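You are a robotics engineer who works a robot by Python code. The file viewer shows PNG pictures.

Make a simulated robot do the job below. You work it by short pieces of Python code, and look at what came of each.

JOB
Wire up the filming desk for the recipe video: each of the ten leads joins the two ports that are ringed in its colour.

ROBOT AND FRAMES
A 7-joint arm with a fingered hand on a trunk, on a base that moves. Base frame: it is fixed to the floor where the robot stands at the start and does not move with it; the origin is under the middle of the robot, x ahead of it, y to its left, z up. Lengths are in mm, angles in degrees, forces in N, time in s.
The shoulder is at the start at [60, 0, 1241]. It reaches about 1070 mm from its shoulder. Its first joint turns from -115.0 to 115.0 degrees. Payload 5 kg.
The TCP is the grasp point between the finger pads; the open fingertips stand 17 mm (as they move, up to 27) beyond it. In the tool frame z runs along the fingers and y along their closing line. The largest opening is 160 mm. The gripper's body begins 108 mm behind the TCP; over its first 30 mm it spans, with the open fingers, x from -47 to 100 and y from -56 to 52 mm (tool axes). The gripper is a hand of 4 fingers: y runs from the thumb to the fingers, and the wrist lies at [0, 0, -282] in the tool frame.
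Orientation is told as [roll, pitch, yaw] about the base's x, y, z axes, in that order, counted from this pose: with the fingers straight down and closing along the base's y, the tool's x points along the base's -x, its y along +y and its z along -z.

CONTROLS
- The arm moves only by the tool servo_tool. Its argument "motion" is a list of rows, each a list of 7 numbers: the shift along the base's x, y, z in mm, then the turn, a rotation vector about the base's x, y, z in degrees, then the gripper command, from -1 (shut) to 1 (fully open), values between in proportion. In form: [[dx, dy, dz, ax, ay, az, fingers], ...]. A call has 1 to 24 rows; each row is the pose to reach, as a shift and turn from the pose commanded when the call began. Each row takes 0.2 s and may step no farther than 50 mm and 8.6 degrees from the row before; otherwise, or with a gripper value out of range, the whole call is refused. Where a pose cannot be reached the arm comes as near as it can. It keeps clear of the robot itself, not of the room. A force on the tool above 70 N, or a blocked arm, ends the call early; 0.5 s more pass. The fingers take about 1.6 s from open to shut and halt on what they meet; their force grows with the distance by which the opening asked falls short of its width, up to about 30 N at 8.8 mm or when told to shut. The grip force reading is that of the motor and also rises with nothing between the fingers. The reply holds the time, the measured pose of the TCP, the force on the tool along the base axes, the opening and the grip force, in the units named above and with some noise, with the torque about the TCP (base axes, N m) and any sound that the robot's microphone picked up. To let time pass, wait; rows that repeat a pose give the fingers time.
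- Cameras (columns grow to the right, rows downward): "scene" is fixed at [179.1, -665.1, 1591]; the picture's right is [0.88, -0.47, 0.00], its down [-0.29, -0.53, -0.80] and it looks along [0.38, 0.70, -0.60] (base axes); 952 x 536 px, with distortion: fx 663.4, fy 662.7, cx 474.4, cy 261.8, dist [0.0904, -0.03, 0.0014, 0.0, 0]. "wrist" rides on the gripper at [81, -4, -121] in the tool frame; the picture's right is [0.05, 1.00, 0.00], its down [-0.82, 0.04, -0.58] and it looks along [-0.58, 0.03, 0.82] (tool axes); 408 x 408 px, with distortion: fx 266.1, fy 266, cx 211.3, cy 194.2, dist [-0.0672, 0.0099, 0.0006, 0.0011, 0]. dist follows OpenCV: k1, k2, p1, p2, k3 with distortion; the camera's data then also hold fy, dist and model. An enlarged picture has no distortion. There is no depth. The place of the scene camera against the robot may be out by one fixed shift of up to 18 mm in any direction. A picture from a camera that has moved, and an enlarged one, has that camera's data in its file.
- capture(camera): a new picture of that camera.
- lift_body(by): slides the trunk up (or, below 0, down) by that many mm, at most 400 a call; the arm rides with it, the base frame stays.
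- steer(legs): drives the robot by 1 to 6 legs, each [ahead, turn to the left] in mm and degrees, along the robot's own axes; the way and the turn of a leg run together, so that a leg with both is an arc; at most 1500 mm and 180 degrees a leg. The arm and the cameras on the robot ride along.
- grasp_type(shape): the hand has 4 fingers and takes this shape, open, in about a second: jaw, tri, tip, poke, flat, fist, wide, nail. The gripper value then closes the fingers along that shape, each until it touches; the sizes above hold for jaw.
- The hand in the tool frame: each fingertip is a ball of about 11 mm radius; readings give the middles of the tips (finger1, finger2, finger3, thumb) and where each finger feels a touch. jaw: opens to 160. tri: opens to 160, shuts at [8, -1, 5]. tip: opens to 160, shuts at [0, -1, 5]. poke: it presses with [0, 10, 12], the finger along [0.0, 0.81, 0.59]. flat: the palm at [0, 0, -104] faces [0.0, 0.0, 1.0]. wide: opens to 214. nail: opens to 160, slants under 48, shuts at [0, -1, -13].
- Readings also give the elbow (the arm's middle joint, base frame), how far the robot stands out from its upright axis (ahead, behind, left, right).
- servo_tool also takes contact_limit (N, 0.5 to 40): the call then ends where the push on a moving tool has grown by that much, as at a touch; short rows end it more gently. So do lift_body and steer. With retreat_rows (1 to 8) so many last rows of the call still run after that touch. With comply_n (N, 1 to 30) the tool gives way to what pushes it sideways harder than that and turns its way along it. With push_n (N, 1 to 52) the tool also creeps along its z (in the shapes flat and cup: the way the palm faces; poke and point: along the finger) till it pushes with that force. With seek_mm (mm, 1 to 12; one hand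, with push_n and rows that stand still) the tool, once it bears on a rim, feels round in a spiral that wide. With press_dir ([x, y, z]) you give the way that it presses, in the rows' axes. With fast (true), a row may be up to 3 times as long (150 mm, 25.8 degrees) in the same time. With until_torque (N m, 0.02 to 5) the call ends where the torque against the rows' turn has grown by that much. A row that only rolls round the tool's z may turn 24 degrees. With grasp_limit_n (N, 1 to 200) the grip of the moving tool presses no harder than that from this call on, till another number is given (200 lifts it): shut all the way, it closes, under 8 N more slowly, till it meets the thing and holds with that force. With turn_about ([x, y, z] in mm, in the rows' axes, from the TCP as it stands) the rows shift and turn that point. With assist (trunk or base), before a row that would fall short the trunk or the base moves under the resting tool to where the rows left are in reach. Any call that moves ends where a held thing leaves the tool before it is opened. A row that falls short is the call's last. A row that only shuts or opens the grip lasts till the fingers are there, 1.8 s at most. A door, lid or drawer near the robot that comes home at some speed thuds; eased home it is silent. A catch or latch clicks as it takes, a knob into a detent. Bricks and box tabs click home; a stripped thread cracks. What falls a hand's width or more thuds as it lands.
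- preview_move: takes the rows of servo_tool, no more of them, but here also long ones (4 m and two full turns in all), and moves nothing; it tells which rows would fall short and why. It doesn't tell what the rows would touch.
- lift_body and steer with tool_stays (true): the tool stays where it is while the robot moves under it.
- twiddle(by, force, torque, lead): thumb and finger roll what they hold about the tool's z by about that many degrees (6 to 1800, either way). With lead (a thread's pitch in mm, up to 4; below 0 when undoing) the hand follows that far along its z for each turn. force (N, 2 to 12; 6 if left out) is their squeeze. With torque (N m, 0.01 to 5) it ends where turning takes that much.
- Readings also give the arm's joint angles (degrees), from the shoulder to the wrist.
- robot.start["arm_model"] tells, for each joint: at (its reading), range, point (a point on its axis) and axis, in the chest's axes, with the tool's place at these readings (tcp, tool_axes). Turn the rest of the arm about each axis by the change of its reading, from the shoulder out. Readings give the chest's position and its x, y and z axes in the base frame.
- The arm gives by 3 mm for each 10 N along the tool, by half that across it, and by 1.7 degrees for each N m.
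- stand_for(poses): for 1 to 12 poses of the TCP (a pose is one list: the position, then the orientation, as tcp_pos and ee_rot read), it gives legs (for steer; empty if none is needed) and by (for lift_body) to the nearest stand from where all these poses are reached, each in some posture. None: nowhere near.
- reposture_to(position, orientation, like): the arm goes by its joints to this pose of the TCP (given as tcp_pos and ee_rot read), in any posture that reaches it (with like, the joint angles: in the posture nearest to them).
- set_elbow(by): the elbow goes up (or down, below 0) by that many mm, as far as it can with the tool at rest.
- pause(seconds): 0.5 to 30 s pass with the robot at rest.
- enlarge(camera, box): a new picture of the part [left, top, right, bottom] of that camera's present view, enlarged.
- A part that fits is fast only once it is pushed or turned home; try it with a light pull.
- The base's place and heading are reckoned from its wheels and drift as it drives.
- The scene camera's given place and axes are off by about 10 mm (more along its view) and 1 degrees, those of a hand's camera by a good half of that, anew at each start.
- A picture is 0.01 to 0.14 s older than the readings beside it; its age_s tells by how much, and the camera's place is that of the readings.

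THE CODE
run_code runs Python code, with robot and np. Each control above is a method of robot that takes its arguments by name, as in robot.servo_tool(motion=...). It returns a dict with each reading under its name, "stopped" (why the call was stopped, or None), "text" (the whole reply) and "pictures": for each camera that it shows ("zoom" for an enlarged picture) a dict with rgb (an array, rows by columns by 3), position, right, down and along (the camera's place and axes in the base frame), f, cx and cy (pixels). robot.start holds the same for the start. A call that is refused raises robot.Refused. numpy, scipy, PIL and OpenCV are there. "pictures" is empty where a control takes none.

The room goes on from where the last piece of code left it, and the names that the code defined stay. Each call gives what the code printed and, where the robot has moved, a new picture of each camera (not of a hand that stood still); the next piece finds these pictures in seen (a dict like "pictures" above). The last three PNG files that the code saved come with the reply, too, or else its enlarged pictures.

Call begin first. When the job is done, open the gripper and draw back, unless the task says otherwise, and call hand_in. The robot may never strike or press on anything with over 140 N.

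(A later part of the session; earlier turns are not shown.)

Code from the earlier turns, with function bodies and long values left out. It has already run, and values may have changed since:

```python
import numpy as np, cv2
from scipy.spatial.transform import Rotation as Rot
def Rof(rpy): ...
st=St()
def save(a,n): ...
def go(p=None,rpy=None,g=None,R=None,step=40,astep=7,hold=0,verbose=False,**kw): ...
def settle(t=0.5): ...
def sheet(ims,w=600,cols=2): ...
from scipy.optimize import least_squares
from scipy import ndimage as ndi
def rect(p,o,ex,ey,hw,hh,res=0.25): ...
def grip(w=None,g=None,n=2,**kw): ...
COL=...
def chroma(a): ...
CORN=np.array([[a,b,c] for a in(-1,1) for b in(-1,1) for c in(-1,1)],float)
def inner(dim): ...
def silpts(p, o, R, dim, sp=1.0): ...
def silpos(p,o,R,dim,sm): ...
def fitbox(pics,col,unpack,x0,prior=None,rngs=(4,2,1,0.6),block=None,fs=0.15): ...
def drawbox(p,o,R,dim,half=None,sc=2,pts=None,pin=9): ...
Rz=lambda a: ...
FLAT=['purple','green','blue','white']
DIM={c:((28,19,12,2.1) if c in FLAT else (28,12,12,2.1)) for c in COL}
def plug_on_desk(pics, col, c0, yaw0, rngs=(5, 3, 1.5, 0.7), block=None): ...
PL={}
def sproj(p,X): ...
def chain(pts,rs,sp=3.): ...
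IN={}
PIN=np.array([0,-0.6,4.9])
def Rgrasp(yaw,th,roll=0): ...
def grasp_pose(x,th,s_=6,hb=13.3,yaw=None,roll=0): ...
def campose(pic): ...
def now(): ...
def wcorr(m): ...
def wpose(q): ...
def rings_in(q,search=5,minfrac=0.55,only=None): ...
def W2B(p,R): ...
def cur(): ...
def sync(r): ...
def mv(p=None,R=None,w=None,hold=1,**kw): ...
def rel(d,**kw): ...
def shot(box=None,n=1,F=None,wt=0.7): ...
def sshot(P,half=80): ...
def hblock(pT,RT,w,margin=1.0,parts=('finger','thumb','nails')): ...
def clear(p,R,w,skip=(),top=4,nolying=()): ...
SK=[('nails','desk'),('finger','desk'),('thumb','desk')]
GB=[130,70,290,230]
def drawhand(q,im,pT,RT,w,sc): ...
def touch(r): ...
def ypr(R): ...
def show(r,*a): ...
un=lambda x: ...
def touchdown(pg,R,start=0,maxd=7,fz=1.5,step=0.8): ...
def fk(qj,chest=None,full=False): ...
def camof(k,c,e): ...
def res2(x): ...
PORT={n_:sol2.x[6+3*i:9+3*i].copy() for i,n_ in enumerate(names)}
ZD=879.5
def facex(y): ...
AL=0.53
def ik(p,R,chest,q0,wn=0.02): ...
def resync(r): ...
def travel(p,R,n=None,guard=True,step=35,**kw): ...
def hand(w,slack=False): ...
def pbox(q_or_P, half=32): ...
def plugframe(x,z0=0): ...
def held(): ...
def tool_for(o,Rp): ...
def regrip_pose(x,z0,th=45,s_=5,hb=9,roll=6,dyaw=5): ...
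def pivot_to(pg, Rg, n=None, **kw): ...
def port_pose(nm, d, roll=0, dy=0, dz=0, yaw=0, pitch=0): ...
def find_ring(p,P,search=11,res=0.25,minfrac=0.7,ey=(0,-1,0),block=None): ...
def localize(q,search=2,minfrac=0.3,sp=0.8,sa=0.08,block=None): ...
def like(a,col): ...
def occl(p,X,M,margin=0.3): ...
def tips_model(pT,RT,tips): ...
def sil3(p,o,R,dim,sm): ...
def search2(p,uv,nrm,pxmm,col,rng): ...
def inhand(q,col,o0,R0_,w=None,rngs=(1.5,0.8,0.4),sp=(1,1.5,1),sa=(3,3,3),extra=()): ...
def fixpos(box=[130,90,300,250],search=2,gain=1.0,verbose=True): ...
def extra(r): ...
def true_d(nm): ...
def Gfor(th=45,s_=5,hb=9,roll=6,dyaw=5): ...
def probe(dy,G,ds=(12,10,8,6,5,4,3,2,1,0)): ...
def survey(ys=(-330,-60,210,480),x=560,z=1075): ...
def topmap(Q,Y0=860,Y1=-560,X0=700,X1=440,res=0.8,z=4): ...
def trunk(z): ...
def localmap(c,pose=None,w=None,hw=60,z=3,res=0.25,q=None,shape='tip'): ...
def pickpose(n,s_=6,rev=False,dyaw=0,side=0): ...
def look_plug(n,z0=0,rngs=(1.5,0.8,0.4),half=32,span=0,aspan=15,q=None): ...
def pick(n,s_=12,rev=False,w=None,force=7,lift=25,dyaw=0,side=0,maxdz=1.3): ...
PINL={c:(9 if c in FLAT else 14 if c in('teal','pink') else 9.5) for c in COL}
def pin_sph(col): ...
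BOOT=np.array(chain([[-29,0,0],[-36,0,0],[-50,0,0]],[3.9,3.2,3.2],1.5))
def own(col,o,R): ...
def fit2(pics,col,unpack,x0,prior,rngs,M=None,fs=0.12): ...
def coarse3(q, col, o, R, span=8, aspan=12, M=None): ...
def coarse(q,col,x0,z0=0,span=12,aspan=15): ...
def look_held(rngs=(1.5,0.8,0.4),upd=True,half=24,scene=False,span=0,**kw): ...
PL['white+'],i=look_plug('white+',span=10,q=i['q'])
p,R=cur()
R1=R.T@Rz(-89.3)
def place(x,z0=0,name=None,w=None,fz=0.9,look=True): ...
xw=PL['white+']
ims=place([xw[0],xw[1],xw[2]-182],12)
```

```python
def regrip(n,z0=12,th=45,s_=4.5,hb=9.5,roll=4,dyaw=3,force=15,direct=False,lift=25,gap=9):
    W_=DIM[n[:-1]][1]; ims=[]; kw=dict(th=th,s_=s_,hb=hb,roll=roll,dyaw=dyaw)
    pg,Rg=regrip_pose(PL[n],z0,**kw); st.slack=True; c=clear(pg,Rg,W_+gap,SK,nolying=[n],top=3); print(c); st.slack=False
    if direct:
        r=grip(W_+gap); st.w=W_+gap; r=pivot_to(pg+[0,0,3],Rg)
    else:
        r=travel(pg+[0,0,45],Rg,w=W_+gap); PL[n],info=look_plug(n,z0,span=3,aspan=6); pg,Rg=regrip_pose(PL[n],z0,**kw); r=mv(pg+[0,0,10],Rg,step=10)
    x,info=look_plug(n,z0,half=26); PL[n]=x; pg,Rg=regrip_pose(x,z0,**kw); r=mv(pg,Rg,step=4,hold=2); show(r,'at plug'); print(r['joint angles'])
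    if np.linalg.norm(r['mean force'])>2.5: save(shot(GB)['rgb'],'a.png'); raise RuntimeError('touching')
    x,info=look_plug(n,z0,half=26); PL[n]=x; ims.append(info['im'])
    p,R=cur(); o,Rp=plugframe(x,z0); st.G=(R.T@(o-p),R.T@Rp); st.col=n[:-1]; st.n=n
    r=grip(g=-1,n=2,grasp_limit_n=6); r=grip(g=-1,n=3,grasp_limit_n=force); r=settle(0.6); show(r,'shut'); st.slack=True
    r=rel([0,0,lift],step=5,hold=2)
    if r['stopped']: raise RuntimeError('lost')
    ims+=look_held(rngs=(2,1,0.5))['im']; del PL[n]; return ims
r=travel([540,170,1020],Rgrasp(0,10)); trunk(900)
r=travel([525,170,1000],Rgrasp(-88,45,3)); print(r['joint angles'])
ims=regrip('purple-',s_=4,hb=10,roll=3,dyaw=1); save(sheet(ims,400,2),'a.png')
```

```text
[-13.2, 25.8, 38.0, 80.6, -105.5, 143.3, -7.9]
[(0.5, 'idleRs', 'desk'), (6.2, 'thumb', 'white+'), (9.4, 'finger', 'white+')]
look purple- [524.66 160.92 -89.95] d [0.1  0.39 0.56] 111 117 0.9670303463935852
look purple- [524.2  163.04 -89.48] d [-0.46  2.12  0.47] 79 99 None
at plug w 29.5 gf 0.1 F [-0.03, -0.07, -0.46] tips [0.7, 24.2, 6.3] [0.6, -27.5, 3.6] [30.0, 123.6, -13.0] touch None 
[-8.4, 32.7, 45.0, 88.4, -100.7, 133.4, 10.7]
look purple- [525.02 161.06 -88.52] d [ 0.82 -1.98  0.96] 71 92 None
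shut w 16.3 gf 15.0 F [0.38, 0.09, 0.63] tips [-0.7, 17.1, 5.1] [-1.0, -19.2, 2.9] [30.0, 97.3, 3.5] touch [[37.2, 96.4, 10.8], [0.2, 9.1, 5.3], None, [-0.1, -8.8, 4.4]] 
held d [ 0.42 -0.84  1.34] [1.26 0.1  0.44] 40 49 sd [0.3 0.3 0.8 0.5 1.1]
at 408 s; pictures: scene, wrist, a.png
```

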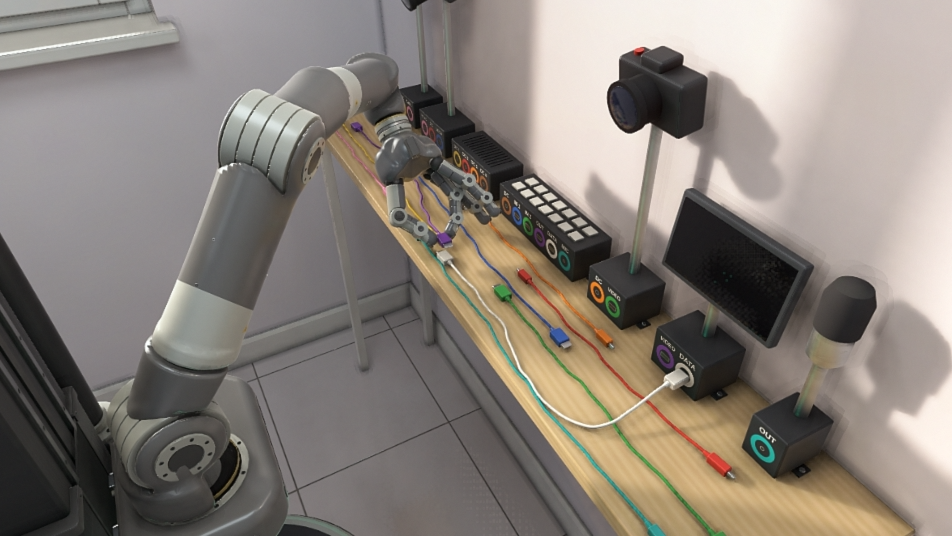

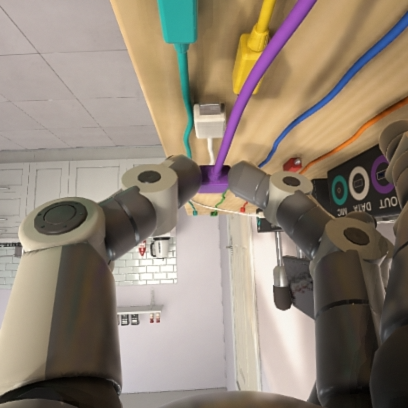

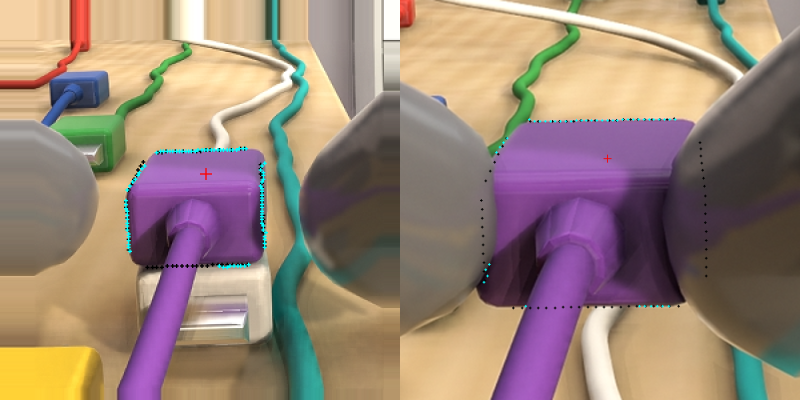

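```python
def carry(c,yaw,h,**kw):
    Rp=Rz(yaw); return travel(*tool_for(np.array([c[0],c[1],ZD+h])+Rp@[14,0,0],Rp),**kw)
r=carry((530,100),-90,70); r=carry((528,-150),-90,70,step=25); show(r); a=sshot([560,250,ZD],200)
r=carry((535,-445),-90,60,step=25); show(r); print(r['joint angles']); b=sshot([560,120,ZD],130)
save(np.vstack([a['rgb'],b['rgb']]),'a.png')
```

```text
err [-1.07  3.11  1.37] 0.25
t 408.9 tcp [529.6, 118.8, 956.8] rot [5.3, -45.0, -94.2] F [0.4, 0.5, -0.5] M [-0.02, -0.03, 0.0] w 16.3 gf 15.3 stop None
w 16.3 gf 15.1 F [0.4, 0.1, -0.9] tips [-0.7, 17.1, 5.1] [-1.0, -19.2, 2.9] [30.3, 94.6, 5.1] touch [None, [0.1, 9.5, 5.1], None, [-0.5, -10.1, 4.1]] 
w 16.3 gf 15.3 F [0.0, 0.3, 0.4] tips [-0.7, 17.1, 5.1] [-1.0, -19.2, 2.9] [30.3, 94.6, 5.1] touch [None, [0.3, 9.7, 4.9], None, [-0.7, -9.3, 4.0]] 
[51.3, 17.1, 30.0, 98.4, -78.5, 68.3, -11.2]
at 416 s; pictures: scene, wrist, a.png
```

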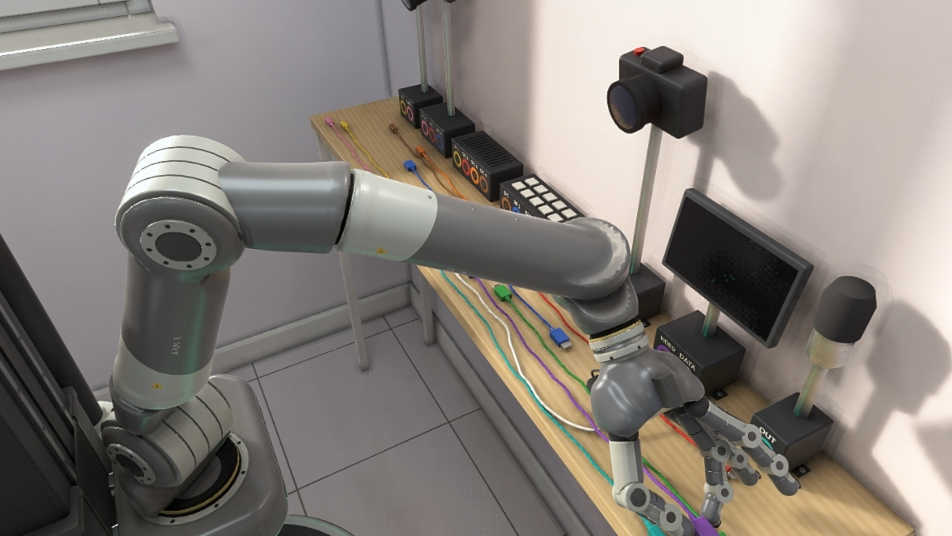

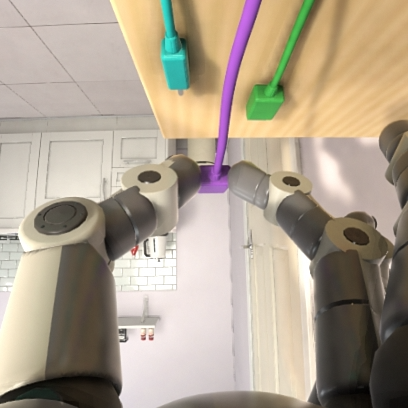

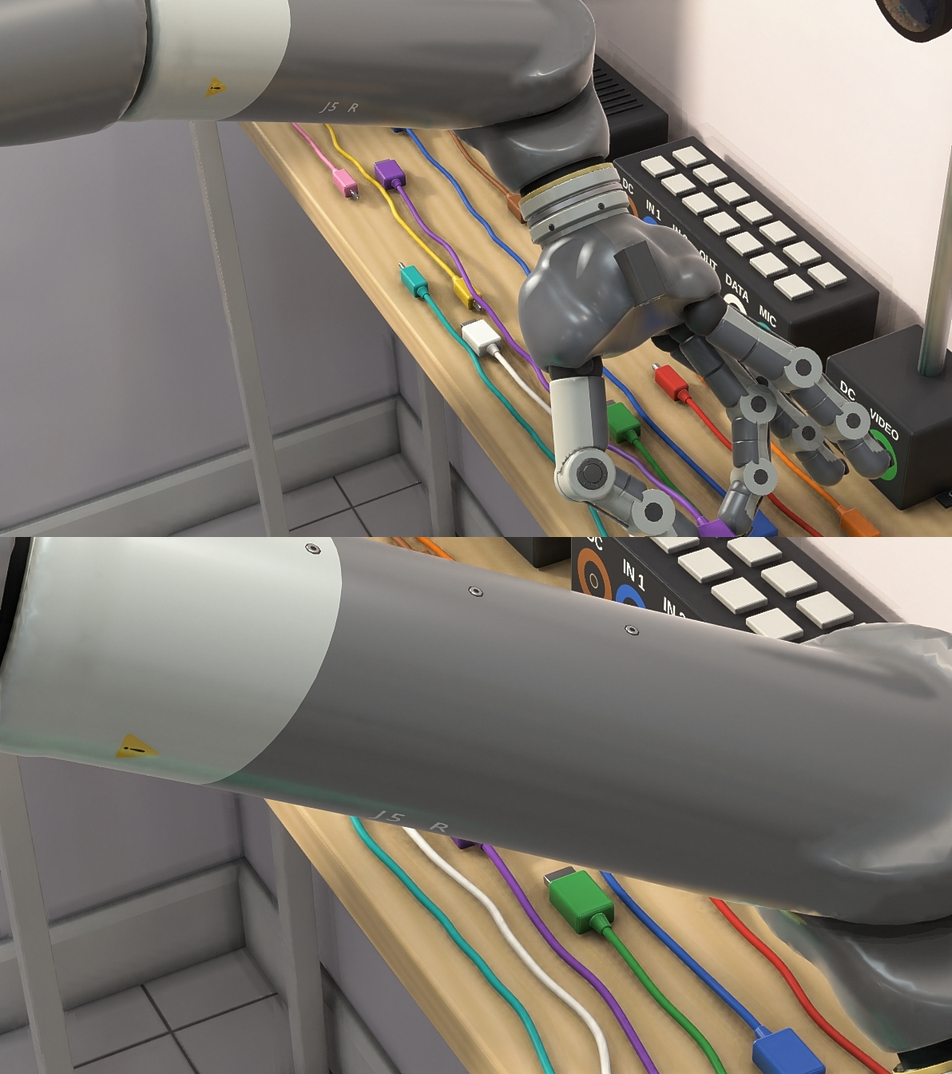

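```python
_travel=travel
def travel(p,R,minc=3,w=None,**kw):
    p0,R0_=cur(); p=np.array(p,float); rv=Rot.from_matrix(R@R0_.T).as_rotvec(degrees=True); m=int(max(np.linalg.norm(p-p0)/12,np.linalg.norm(rv)/4))+1
    ww=max(w or 0,st.last['grip_width']); c0=clear(p0,R0_,ww,top=1,nolying=[getattr(st,'n','')])[0][0]
    for t in np.arange(1,m+1)/m:
        c=clear(p0+(p-p0)*t,Rot.from_rotvec(rv*t,degrees=True).as_matrix()@R0_,ww,top=1,nolying=[getattr(st,'n','')])[0]
        if c[0]<min(minc,c0-0.5): raise RuntimeError('path %s at %.2f'%(c,t))
    if w is not None: kw['w']=w
    return _travel(p,R,**kw)
_go=go
def go(*a,**k):
    import io,contextlib
    b=io.StringIO()
    with contextlib.redirect_stdout(b): r=_go(*a,**k)
    if r['stopped'] or np.linalg.norm(np.array(r['tcp_pos'])-st.p)>5: print(b.getvalue()[:400])
    if 'heard' in r: print('HEARD',r['heard']); st.heard=r['heard']
    return r
PL['purple+']=np.array([545,110,90.])
r=carry((595,-410),-45,85); r=carry((620,-310),-5,90); r=travel(*tool_for(*port_pose('M_purple',32,dz=45))); print(r['joint angles'])
r=travel(*tool_for(*port_pose('M_purple',24,dz=24))); r=settle(); info=look_held(); fixpos()
r=travel(*tool_for(*port_pose('M_purple',24,dz=24))); print(ypr(cur()[1]@st.G[1]),st.G[0])
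for d in (13,9,5,0): print(d,clear(*tool_for(*port_pose('M_purple',d)),15,top=4))
save(info['im'][0],'a.png')
```

```text
[108.6, 13.5, 84.4, 112.1, 12.1, 33.5, -141.1]
held d [-0.03  0.06 -0.11] [0.66 0.38 0.44] 45 49 sd [0.3 0.3 0.7 0.4 1.1]
fix [-0.29  0.23  0.06] [ 0.14 -0.13  0.17] [('M_purple', np.float64(0.46))]
[-0.02  0.04  0.5 ] [-16.62  -0.68  25.31]
13 [(0.7, 'thumb', 'boot_M_white'), (4.1, 'nails', 'plug_M_white'), (4.1, 'thumb', 'plug_M_white'), (6.5, 'idleFs', 'B')]
9 [(-0.5, 'thumb', 'boot_M_white'), (1.2, 'thumb', 'plug_M_white'), (2.5, 'idleFs', 'B'), (4.2, 'nails', 'plug_M_white')]
5 [(-1.5, 'idleFs', 'B'), (-1.5, 'thumb', 'plug_M_white'), (-0.9, 'thumb', 'boot_M_white'), (2.5, 'idleRs', 'orange-')]
0 [(-6.5, 'idleFs', 'B'), (-4.9, 'thumb', 'plug_M_white'), (-1.7, 'idleRs', 'orange-'), (-0.9, 'thumb', 'boot_M_white')]
at 424 s; pictures: scene, wrist, a.png
```

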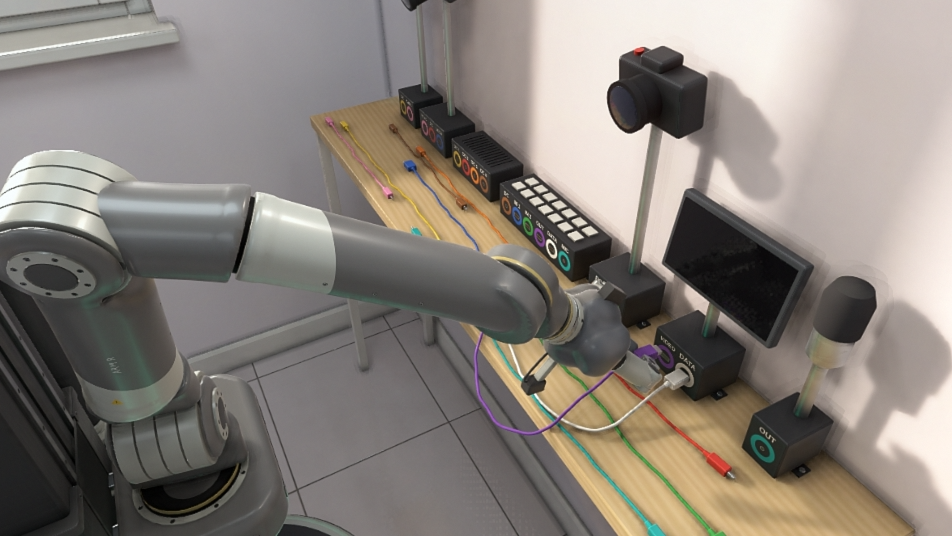

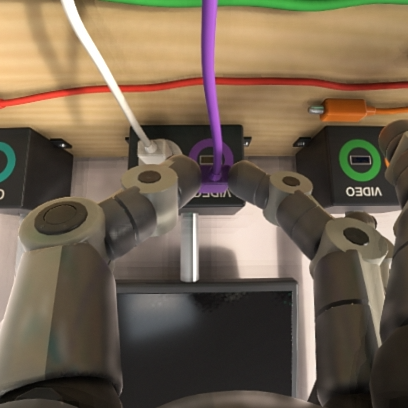

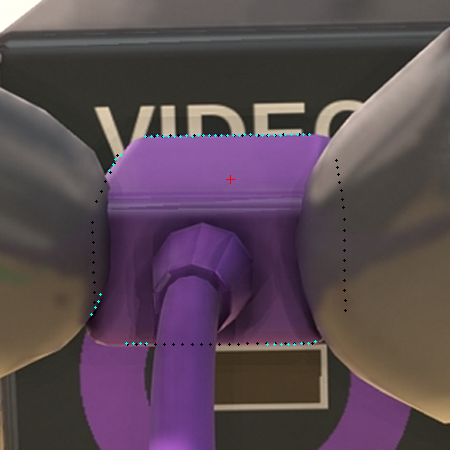

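```python
def feed(nm,ds,roll=0,fmax=13,dy=0,dz=0,f0=None,stop_snap=True):
    st.heard=None; out=None
    for d in ds:
        r=mv(*tool_for(*port_pose(nm,d,roll=roll,dy=dy,dz=dz)),hold=3,step=5); F=np.array(r.get('mean force',r['wrist_force']))-(0 if f0 is None else f0); t=r.get('touch') or [None]*4
        print(d,F.round(1),'w',r['grip_width'],'gf',r['finger_force'],'idle',t[0] is not None,t[2] is not None,r['fingertips'][2][1:]); out=d
        if r['stopped'] or np.linalg.norm(F)>fmax or (stop_snap and st.heard): break
    return out
r=mv(*tool_for(*port_pose('M_purple',24,dz=3)),step=6); r=mv(*tool_for(*port_pose('M_purple',14)),hold=3,step=5); fixpos(box=[160,130,270,240]); info=look_held()
d=feed('M_purple',[13,11,10,9,8,7,6,5,4,3],fmax=13)
print(true_d('M_purple'))
q=shot([140,110,290,250]); z=sshot(PORT['M_purple'],50); save(np.hstack([q['rgb'],cv2.resize(z['rgb'],(724,q['rgb'].shape[0]))]),'a.png')
```

```text
fix [-0.44 -0.21  0.02] [-0.05  0.3  -0.12] [('M_purple', np.float64(0.41))]
held d [ 0.18 -0.48  0.66] [-0.12  1.07 -0.9 ] 41 49 sd [0.3 0.3 0.8 0.5 1.1]
13 [ 0.2 -0.  -0. ] w 16.2 gf 15.2 idle False False [95.5, 4.0]
11 [ 0.2  0.  -0.2] w 16.2 gf 15.0 idle False False [95.5, 4.0]
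10 [0.3 0.4 0.1] w 16.2 gf 14.7 idle False False [95.5, 4.0]
9 [ 0.1 -0.1  0.3] w 16.2 gf 15.2 idle False False [95.5, 4.0]
8 [ 0.  -0.1 -0.1] w 16.2 gf 15.2 idle False False [95.5, 4.0]
7 [-1.5 -0.2  0.5] w 16.2 gf 14.9 idle False False [95.5, 4.0]
6 [-2.5 -0.2  0.1] w 16.2 gf 15.4 idle False False [95.5, 4.0]
5 [-3.1 -0.4  0. ] w 16.2 gf 14.6 idle False False [95.5, 4.0]
4 [-5.3 -0.1 -0.2] w 16.3 gf 15.0 idle False False [95.5, 4.0]
3 [-6.2  0.4  0.3] w 16.2 gf 15.2 idle False False [95.5, 4.0]
(array([-4.63,  1.13, -0.55]), array([-0.34, -0.78,  0.21]), array([-0.12,  0.29, -0.24, -0.26, -0.8 ,  0.05]))
at 435 s; pictures: scene, wrist, a.png
```

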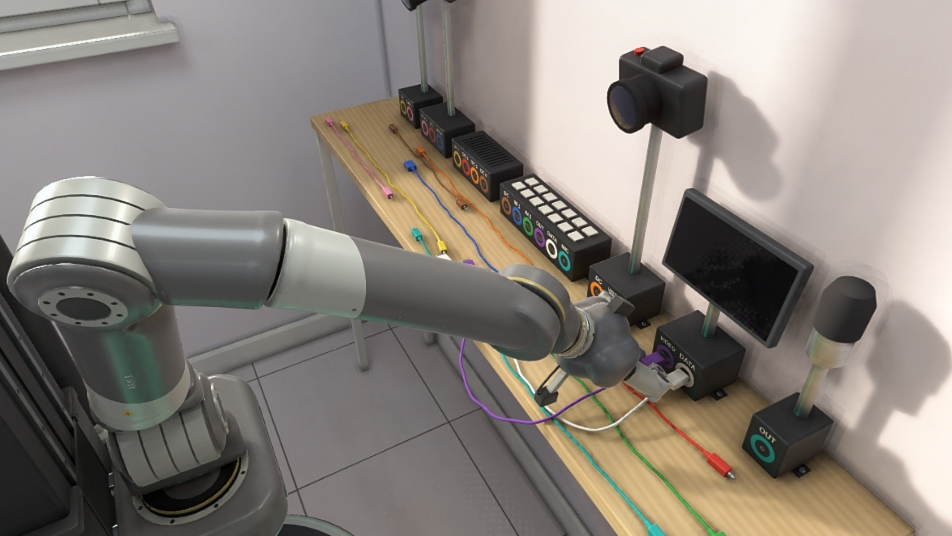

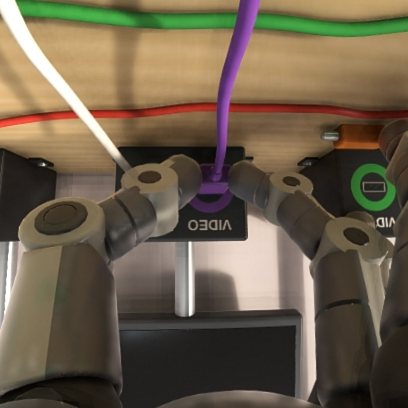

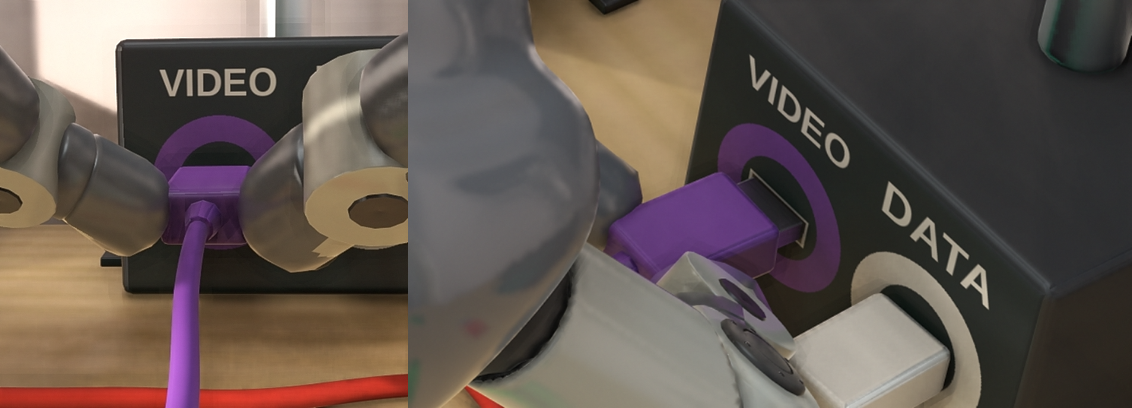

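```python
d=feed('M_purple',[2,1,0,-1,-2,-3,-4,-5,-6,-7,-8],fmax=21)
print(st.last.get('touch'))
z=sshot(PORT['M_purple'],50); save(cv2.resize(z['rgb'],(724,408)),'a.png')
```

```text
2 [-7.   0.4 -0.1] w 16.2 gf 14.9 idle False False [95.5, 4.0]
1 [-9.3  1.   0.2] w 16.6 gf 15.0 idle False False [95.5, 4.0]
0 [-11.9   1.2  -0.5] w 16.6 gf 14.8 idle False True [95.5, 4.0]
-1 [-12.1   2.2   0.1] w 16.6 gf 15.1 idle False True [95.5, 4.0]
-2 [-15.3   2.4  -0.1] w 16.8 gf 14.9 idle False True [95.5, 4.0]
err [-5.03 -0.14  0.48] 0.22
t 440.7 tcp [650.7, -215.7, 914.8] rot [4.8, -46.3, -2.8] F [-18.7, 2.4, -0.2] M [-0.04, -0.04, -0.05] w 16.9 gf 15.0 stop None

-3 [-17.6   2.4   0.2] w 16.9 gf 15.0 idle False True [95.5, 4.0]
err [-6.03  0.95 -0.72] 0.48
t 441.6 tcp [650.7, -214.6, 913.6] rot [4.9, -46.3, -2.5] F [-18.5, 2.1, 0.2] M [-0.05, -0.04, 0.05] w 17.2 gf 14.6 stop None
clock: 441.6
tcp_pos: [650.7, -214.6, 913.6]
ee_rot: [4.9, -46.3, -2.5]
wrist_force: [-18.5, 2.1, 0.2]
mean force: [-18.76, 0.92, 0.58]
moment: [-0.05, -0.04, 0.05]
grip_width: 17.2
finger_force: 14.6
shape: tip
fingertips: [[30.3, 94.4, 4.6], [
-4 [-18.8   0.9   0.6] w 17.2 gf 14.6 idle False True [95.5, 4.0]
err [-6.73  0.84 -0.62] 0.61
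t 442.5 tcp [651.0, -214.7, 913.7] rot [4.8, -46.3, -2.3] F [-21.0, 1.2, 0.8] M [-0.02, -0.07, 0.18] w 17.0 gf 15.2 stop None
clock: 442.5
tcp_pos: [651.0, -214.7, 913.7]
ee_rot: [4.8, -46.3, -2.3]
wrist_force: [-21.0, 1.2, 0.8]
mean force: [-21.82, 1.36, 0.73]
moment: [-0.02, -0.07, 0.18]
grip_width: 17.0
finger_force: 15.2
shape: tip
fingertips: [[30.3, 94.4, 4.6], [
-5 [-21.8   1.4   0.7] w 17.0 gf 15.2 idle False True [95.5, 4.0]
[None, [0.1, 10.0, 4.5], [-37.0, 102.6, 11.6], [-1.5, -16.1, 1.7]]
at 443 s; pictures: scene, wrist, a.png
```

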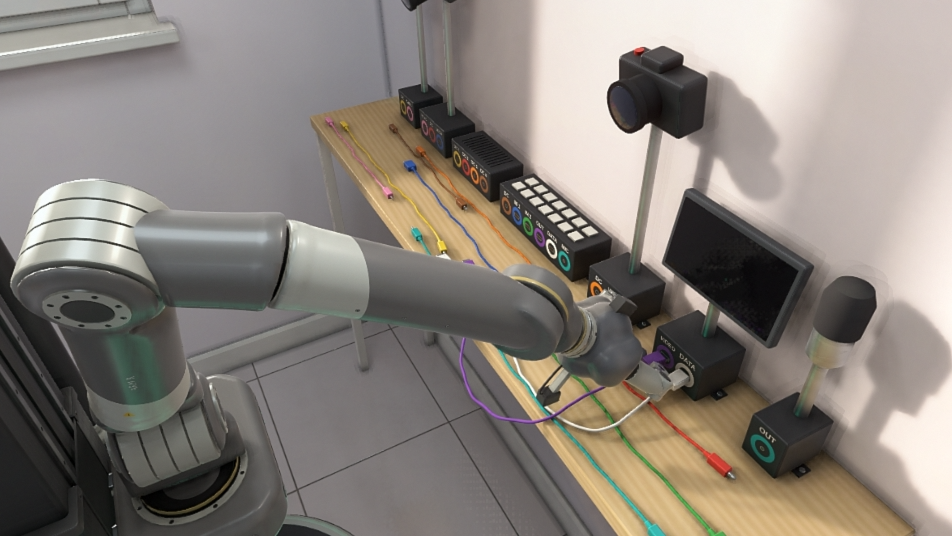

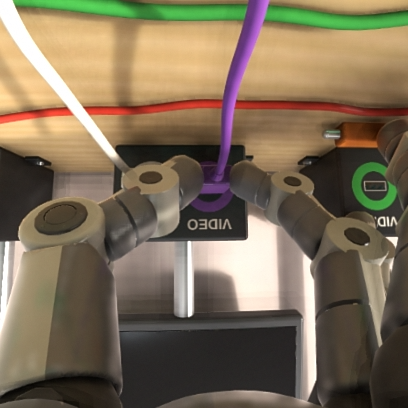

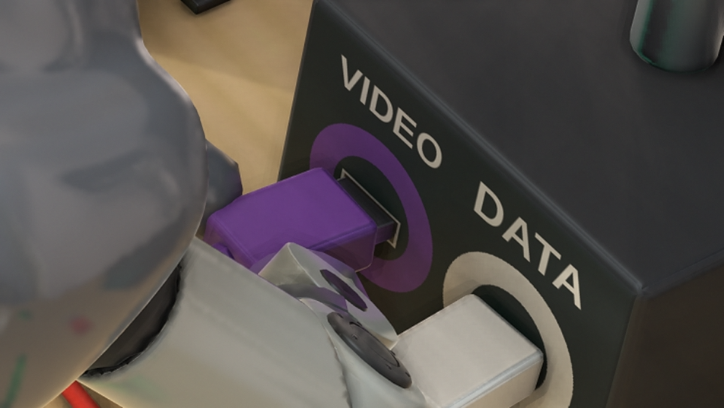

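```python
_go2=go
def go(*a,**k):
    import io,contextlib
    b=io.StringIO()
    with contextlib.redirect_stdout(b): r=_go(*a,**k)
    if r['stopped'] or (np.linalg.norm(np.array(r['tcp_pos'])-st.p)>5 and np.linalg.norm(r['wrist_force'])<6): print(b.getvalue()[:300])
    if 'heard' in r: print('HEARD',r['heard']); st.heard=r['heard']
    return r
def unload(nm,d,roll=0):
    for i in range(12):
        r=st.last; F=np.array(r.get('mean force',r['wrist_force']))
        if F[0]>-1.8: break
        d+=max(0.6,min(3,-F[0]/3.2)); r=mv(*tool_for(*port_pose(nm,d,roll=roll)),hold=3,step=5)
    print('unloaded at',round(d,1),st.last['mean force']); return d
def push_pose(nm,back,th=42,roll=0,dz=0.5):
    R=Rgrasp(AL,th,roll); c=PORT[nm]+Rz(AL)@np.array([-28-back,0,dz]); return c-R@PIN,R
def seat_gap(nm):
    # how far the plug's front face stands off the port face, from the scene camera and the wrist camera
    col=nm[2:]; pics=[]
    for q in (sshot(PORT[nm],40),shot(pbox(PORT[nm]+[-15,0,0],36))):
        qq,e,ns=localize(q,search=3,minfrac=0.3,sp=1.5)
        if ns: pics.append(qq)
    best=None
    for g0 in (0,2.5,5):
        un=lambda x:(PORT[nm]+Rz(AL)@np.array([-x[0],x[1],x[2]]),Rz(AL)@Rot.from_euler('xyz',x[3:],degrees=True).as_matrix(),DIM[col])
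        x0=np.array([g0,0,0,st.roll.get(nm,0),0,0.]); x,info=fit2(pics,col,un,x0,lambda x:0.3*(x-x0)/[4,.5,.5,4,1.5,1.5],(1.5,0.8,0.4),tips_model(*cur(),st.last['fingertips']))
        if best is None or info['inl']>best[1]['inl']: best=(x,info)
    x,info=best; print('gap',nm,x,info['inl'],info['tot'],len(pics)); return x,[drawbox(d[0],*un(x),sc=330,pts=d[2]) for d in info['D']]
st.roll={}
d=unload('M_purple',d)
r=grip(25); st.w=25; r=settle(0.6); show(r); st.slack=False
r=rel([-16,0,0],step=4,hold=2); show(r)
r=mv(*push_pose('M_purple',20),step=4,astep=2,hold=2); show(r)
x,ims=seat_gap('M_purple'); save(np.hstack(ims),'a.png')
```

```text
unloaded at 3.1 [-0.61, 1.4, 0.19]
w 25.2 gf 0.1 F [-3.11, 4.27, 0.06] tips [0.6, 20.2, 5.2] [-0.1, -22.0, 3.1] [30.3, 94.4, 4.6] touch [None, None, None, [-5.3, -36.0, 1.3]] 
w 25.2 gf 0.1 F [0.15, 0.35, 0.33] tips [-0.2, 22.2, 5.4] [-0.9, -25.4, 4.0] [29.0, 121.6, -13.2] touch None 
w 25.2 gf 0.0 F [-0.03, -0.39, -0.05] tips [-0.2, 22.2, 5.4] [-0.9, -25.4, 4.0] [29.6, 124.8, -14.4] touch None 
gap M_purple [ 4.88  0.47  0.26 -0.03  0.17 -4.19] 118 142 1
at 450 s; pictures: scene, wrist, a.png
```

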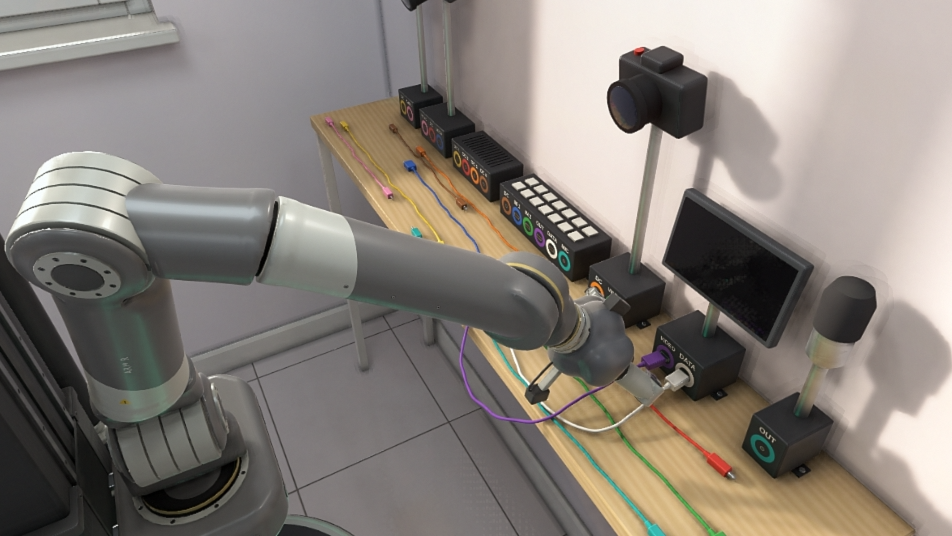

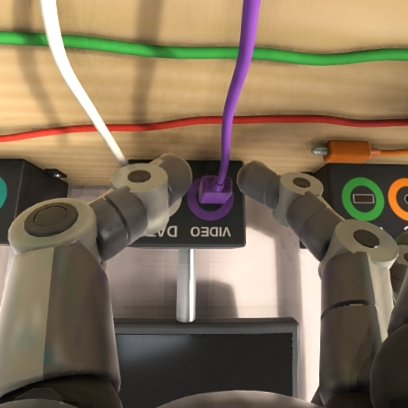

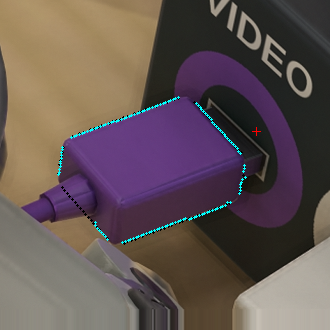

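```python
def push_home(nm,start=20,dy=0,fmax=20,w=7,th=42,roll=0):
    st.heard=None; off=Rz(AL)@np.array([0,dy,0.])
    p,R=push_pose(nm,start,th,roll); r=mv(p+off,R,step=4,astep=3); r=grip(w,grasp_limit_n=4); st.w=w; show(r,'closed')
    b=start; more=None
    while b>-3:
        F=np.array(r.get('mean force',r['wrist_force'])); b-=2 if F[0]>-1.5 else 1
        p,R=push_pose(nm,b,th,roll); r=mv(p+off*np.clip((b-8)/8,0,1),R,hold=3,step=4); F=np.array(r.get('mean force',r['wrist_force'])); t=r.get('touch') or [None]*4
        print(b,F.round(1),'w',r['grip_width'],'gf',r['finger_force'],'idle',t[0] is not None,t[2] is not None)
        if r['stopped'] or np.linalg.norm(F)>fmax or more: break
        if st.heard: more=True
    p,R=push_pose(nm,16,th,roll); r=mv(p,R,step=4); r=grip(16); st.w=16; r=mv(*push_pose(nm,22,th,roll),step=4); return st.heard
print(push_home('M_purple',20,dy=2))
x,ims=seat_gap('M_purple'); save(np.hstack(ims),'a.png')
```

```text
closed w 7.4 gf 0.0 F [0.16, -0.07, -0.14] tips [-0.4, 12.7, 6.2] [0.5, -16.3, 3.6] [30.8, 120.7, -11.4] touch None 
18 [0.  0.2 0.2] w 7.3 gf 0.0 idle False False
16 [ 0.  -0.   0.1] w 7.3 gf 0.1 idle False False
14 [-0.6 -0.1 -0. ] w 7.3 gf 0.1 idle False False
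12 [-3.4 -0.6 -0.1] w 7.4 gf 0.1 idle False False
11 [-5.4 -0.6  0.2] w 5.5 gf 0.1 idle False False
10 [-6.7 -1.1 -0.2] w 7.3 gf 0.1 idle False False
9 [-8.6 -0.3 -0.3] w 9.0 gf 0.0 idle False False
8 [-8.9 -0.3  0.4] w 9.7 gf 3.5 idle False False
7 [-8.4 -0.2 -0.2] w 9.6 gf 4.3 idle False False
6 [-8.2  0.  -0.1] w 9.6 gf 3.5 idle False False
HEARD snap
5 [-8.1 -0.1 -0.1] w 9.6 gf 3.7 idle False False
4 [-9.   0.3  0.5] w 9.6 gf 3.6 idle False False
snap
gap M_purple [0. 0. 0. 0. 0. 0.] 0 0 0
Traceback (most recent call last):
  File "code56", line 14, in <module>
    x,ims=seat_gap('M_purple'); save(np.hstack(ims),'a.png')
                                     ~~~~~~~~~^^^^^
ValueError: need at least one array to concatenate
at 467 s; pictures: scene, wrist, 769_zoom.png, 770_zoom.png
```

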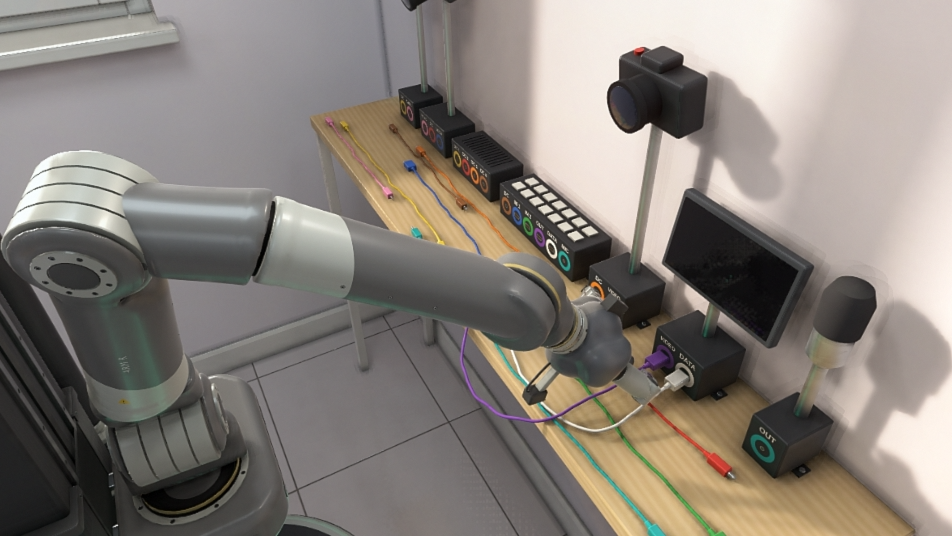

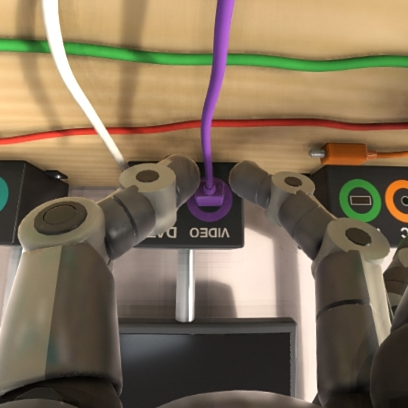

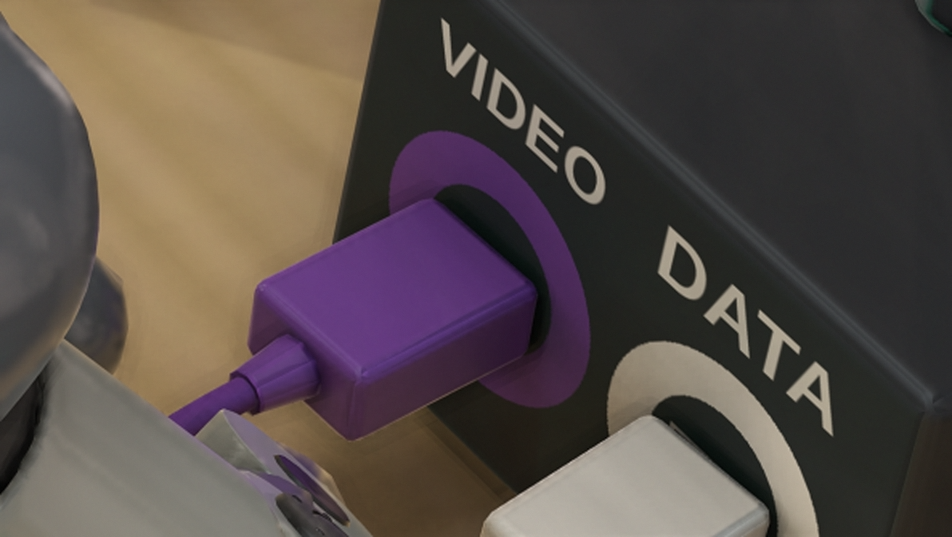

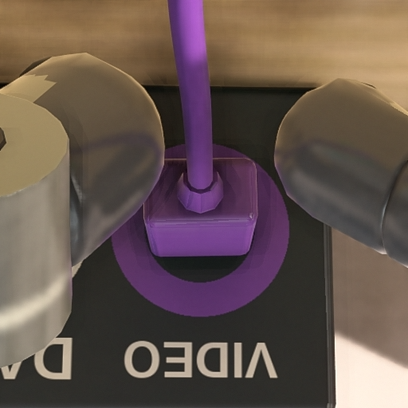

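```python
IN['M_purple']=1
def seat_gap(nm,wrist=True,scene=True):
    col=nm[2:]; pics=[]
    for q in ([sshot(PORT[nm],40)] if scene else [])+([shot(pbox(PORT[nm]+[-15,0,0],60))] if wrist else []):
        qq,e,ns=localize(q,search=2,minfrac=0.2,sp=0.8); pics.append(qq)
    best=None
    for g0 in (0,2.5,5):
        un=lambda x:(PORT[nm]+Rz(AL)@np.array([-x[0],x[1],x[2]]),Rz(AL)@Rot.from_euler('xyz',x[3:],degrees=True).as_matrix(),DIM[col])
        x0=np.array([g0,0,0,st.roll.get(nm,0),0,0.]); x,info=fit2(pics,col,un,x0,lambda x:0.3*(x-x0)/[4,.5,.5,4,1.5,1.5],(1.5,0.8,0.4),tips_model(*cur(),st.last['fingertips']))
        if best is None or info['inl']>best[1]['inl']: best=(x,info)
    x,info=best; print('gap',nm,x,info['inl'],info['tot']); return x,[drawbox(d[0],*un(x),sc=300,pts=d[2]) for d in info['D']]
r=rel([-10,0,40],step=10); r=travel([600,-215,1000],Rof([0,-12,0]),w=90)
x,a=seat_gap('M_purple'); x,b=seat_gap('M_white'); q=shot(pbox(PORT['M_white']+[-15,19,0],50))
save(np.hstack(a+b+[cv2.resize(q['rgb'],(300,300))]),'a.png')
```

```text
gap M_purple [-0.09 -0.04 -0.03  0.03 -0.05  0.08] 12 156
gap M_white [ 1.01 -0.43 -0.18  0.81 -1.09  6.08] 138 275
at 470 s; pictures: scene, wrist, a.png
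```

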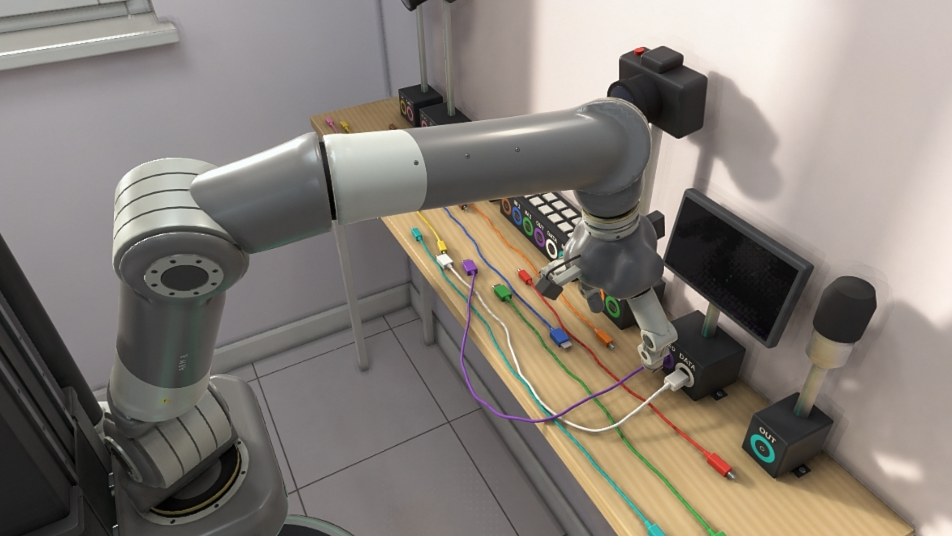

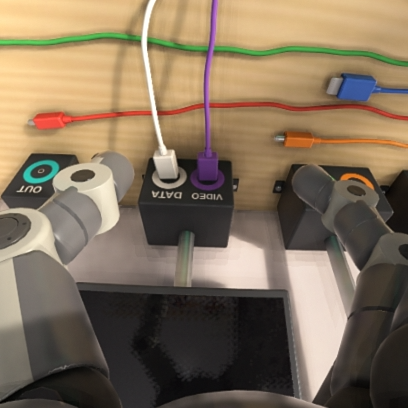

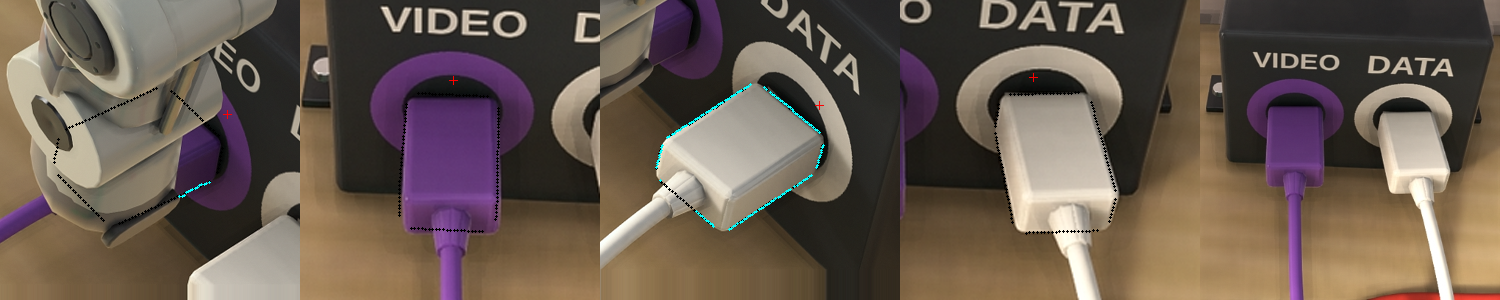

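```python
def search2(p,uv,nrm,pxmm,col,rng):
    dt=0.03 if pxmm.mean()>4 else 0.06; k=max(int(0.27/dt),int(2.2/pxmm.mean()/dt)); ts=np.arange(-rng-0.15-2*k*dt,rng+0.15+k*dt,dt)
    if 'f32' not in p: p['f32']=cv2.GaussianBlur(p['rgb'].astype(np.float32),(0,0),0.8)
    P=(uv[:,None,:]+nrm[:,None,:]*(ts[None,:,None]*pxmm[:,None,None])).astype(np.float32)
    pr=ndi.gaussian_filter1d(cv2.remap(p['f32'],P[...,0],P[...,1],cv2.INTER_CUBIC,borderMode=cv2.BORDER_REPLICATE).clip(0,255),2,axis=1)
    l=like(pr,col); g=np.linalg.norm(np.gradient(pr,axis=1),axis=2)/dt/pxmm[:,None]
    li=np.maximum(np.roll(l,k,1),np.roll(l,2*k,1)); lo=np.roll(l,-k,1); w=(li>0.4)*(1-0.85*lo); w[:,:2*k]=0; w[:,-k:]=0
    pk=(g>=np.roll(g,1,1))&(g>=np.roll(g,-1,1))
    sc=np.minimum(g,40)*w*pk*np.exp(-(ts/rng)**2/2); j=sc.argmax(1); i=np.arange(len(j))
    pt=P[i,j].astype(float); h_,w_=p['rgb'].shape[:2]
    return pt,(sc.max(1)>1.6)&(pt[:,0]>4)&(pt[:,0]<w_-5)&(pt[:,1]>4)&(pt[:,1]<h_-5)
def goto_push(nm,back=20,th=42,roll=0,dy=0):
    p,R=push_pose(nm,back,th,roll); p=p+[0,dy,0]; r=travel(p+[-8,0,45],R,w=18); fixpos(); r=mv(p+[0,0,16],R,step=10); r=mv(p,R,step=4,hold=2); show(r,'at push')
def push_home(nm,start=20,dy=0,fmax=17,w=7,th=42,roll=0,extra_mm=2):
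    st.heard=None; off=Rz(AL)@np.array([0,dy,0.]); log=[]
    p,R=push_pose(nm,start,th,roll); r=mv(p+off,R,step=4,astep=3); r=grip(w,grasp_limit_n=6); st.w=w
    b=start; more=None
    while b>-2:
        F=np.array(r.get('mean force',r['wrist_force'])); b-=2 if F[0]>-1.5 else 1
        p,R=push_pose(nm,b,th,roll); r=mv(p+off*np.clip((b-6)/6,0,1),R,hold=3,step=4); F=np.array(r.get('mean force',r['wrist_force'])); t=r.get('touch') or [None]*4
        log.append('%g:%.0f/%.0f/%.0f%s w%.0f'%(b,*F,'I' if t[0] or t[2] else '',r['grip_width']))
        if more is not None: more-=1
        if r['stopped'] or np.linalg.norm(F)>fmax or more==0 or (F[0]<-12 and b<4): break
        if st.heard and more is None: more=extra_mm
    print('push',' '.join(log))
    r=mv(*push_pose(nm,8,th,roll),step=3); r=grip(12); r=mv(*push_pose(nm,14,th,roll),step=3); r=grip(17); st.w=17; r=mv(*push_pose(nm,20,th,roll),step=4); return st.heard
goto_push('M_white',20,dy=-4); print(push_home('M_white',20,dy=-4))
r=rel([-10,0,45],step=10); r=travel([590,-150,1010],Rof([0,-15,0]),w=120)
x,a=seat_gap('M_purple',scene=False); x,b=seat_gap('M_white'); q=shot(pbox(PORT['M_white']+[-15,19,0],50))
save(np.hstack(a+b+[cv2.resize(q['rgb'],(300,300))]),'a.png')
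```

```text
fix [-0.76 -1.   -0.04] [-0.26  0.02 -0.21] [('M_purple', np.float64(0.57)), ('M_white', np.float64(0.65))]
at push w 18.2 gf 0.1 F [0.01, -0.08, -0.09] tips [0.2, 19.0, 5.9] [-0.3, -22.0, 3.7] [30.1, 124.9, -14.5] touch None 
push 18:-1/-0/0 w3 16:-1/-1/0 w3 14:-5/1/-0 w3 13:-6/1/0 w3 12:-7/1/0 w3 11:-8/1/-0 w3 10:-9/1/0 w4 9:-12/2/0 w4 8:-15/2/-0 w4 7:-17/1/-0 w5
None
gap M_purple [ 1.12  0.38  0.1  -1.4  -0.37 -1.83] 130 134
gap M_white [ 0.08 -0.07 -0.18  0.31 -1.63  0.06] 218 237
at 494 s; pictures: scene, wrist, a.png
```

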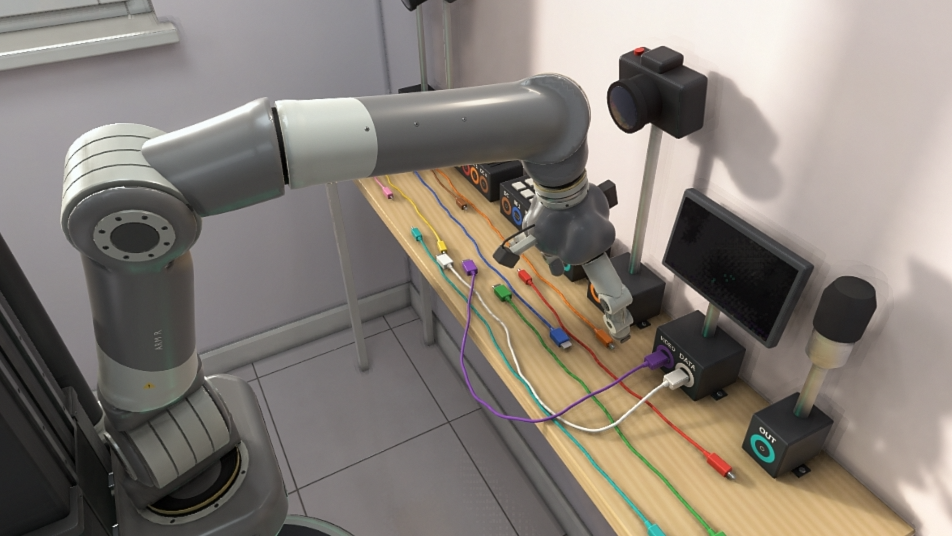

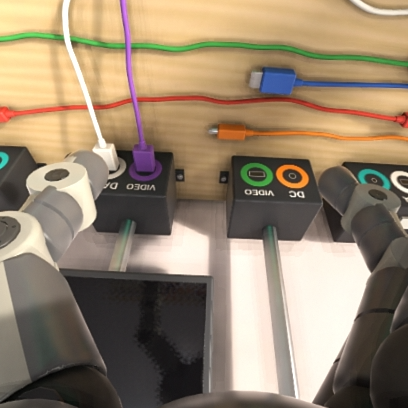

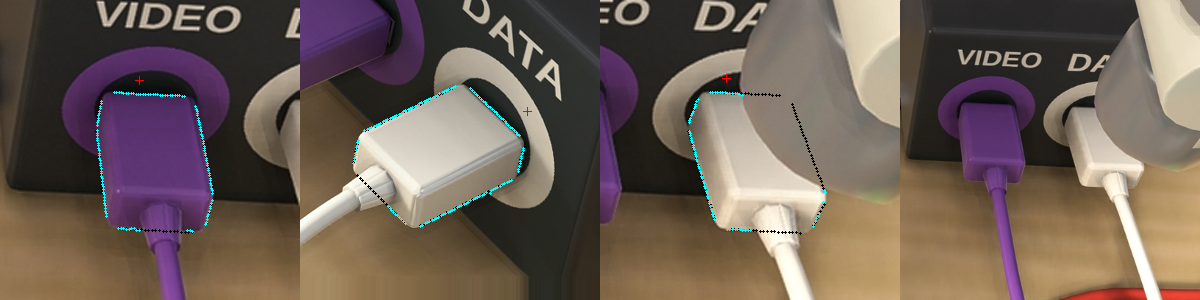

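```python
def push_home(nm,start=20,dy=0,fmax=15,w=7,th=42,roll=0):
    st.heard=None; off=Rz(AL)@np.array([0,dy,0.]); log=[]
    p,R=push_pose(nm,start,th,roll); r=mv(p+off,R,step=4,astep=3); r=grip(w,grasp_limit_n=8); st.w=w; r=settle(0.5)
    b=start
    while b>-1:
        F=np.array(r.get('mean force',r['wrist_force'])); b-=2 if F[0]>-1.5 else 1
        p,R=push_pose(nm,b,th,roll); r=mv(p+off*np.clip((b-6)/6,0,1),R,hold=3,step=4); F=np.array(r.get('mean force',r['wrist_force'])); t=r.get('touch') or [None]*4
        log.append('%g:%.0f/%.0f/%.0f%s w%.0f'%(b,*F,'I' if t[0] or t[2] else '',r['grip_width']))
        if r['stopped'] or np.linalg.norm(F)>fmax: break
    print('push',' '.join(log))
    r=mv(*push_pose(nm,b+4,th,roll),step=3); r=grip(12); r=mv(*push_pose(nm,14,th,roll),step=3); r=grip(17); st.w=17; r=mv(*push_pose(nm,20,th,roll),step=4); return st.heard
goto_push('M_purple',18,dy=1); print(push_home('M_purple',18,dy=1))
r=rel([-10,0,45],step=10); r=travel([590,-200,1010],Rof([0,-15,0]),w=140)
x,a=seat_gap('M_purple',scene=False); x,b=seat_gap('M_white',scene=False)
save(survey(),'a.png')
```

```text
fix [-0.37  0.11 -0.43] [0.29 0.22 0.08] [('M_purple', np.float64(0.64)), ('M_white', np.float64(0.53))]
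at push w 18.2 gf 0.0 F [-0.23, 0.23, 0.1] tips [-0.1, 19.1, 6.1] [0.3, -22.6, 3.7] [29.5, 125.3, -14.7] touch None 
push 16:0/-0/-0 w7 14:0/0/-0 w7 12:0/0/0 w7 10:-2/-0/-0 w7 9:-3/-0/-0 w7 8:-6/-1/0 w7 7:-7/-2/-0 w8 6:-7/-1/0 w7 5:-8/-1/1 w7 4:-10/-0/-0 w9 3:-14/0/-0 w9 2:-17/0/-0 w9
None
gap M_purple [ 0.32  0.24  0.08 -0.25  1.77  0.28] 128 130
gap M_white [ 0.45 -0.05 -0.02 -0.32 -0.59 -0.07] 133 133
at 530 s; pictures: scene, wrist, a.png
```

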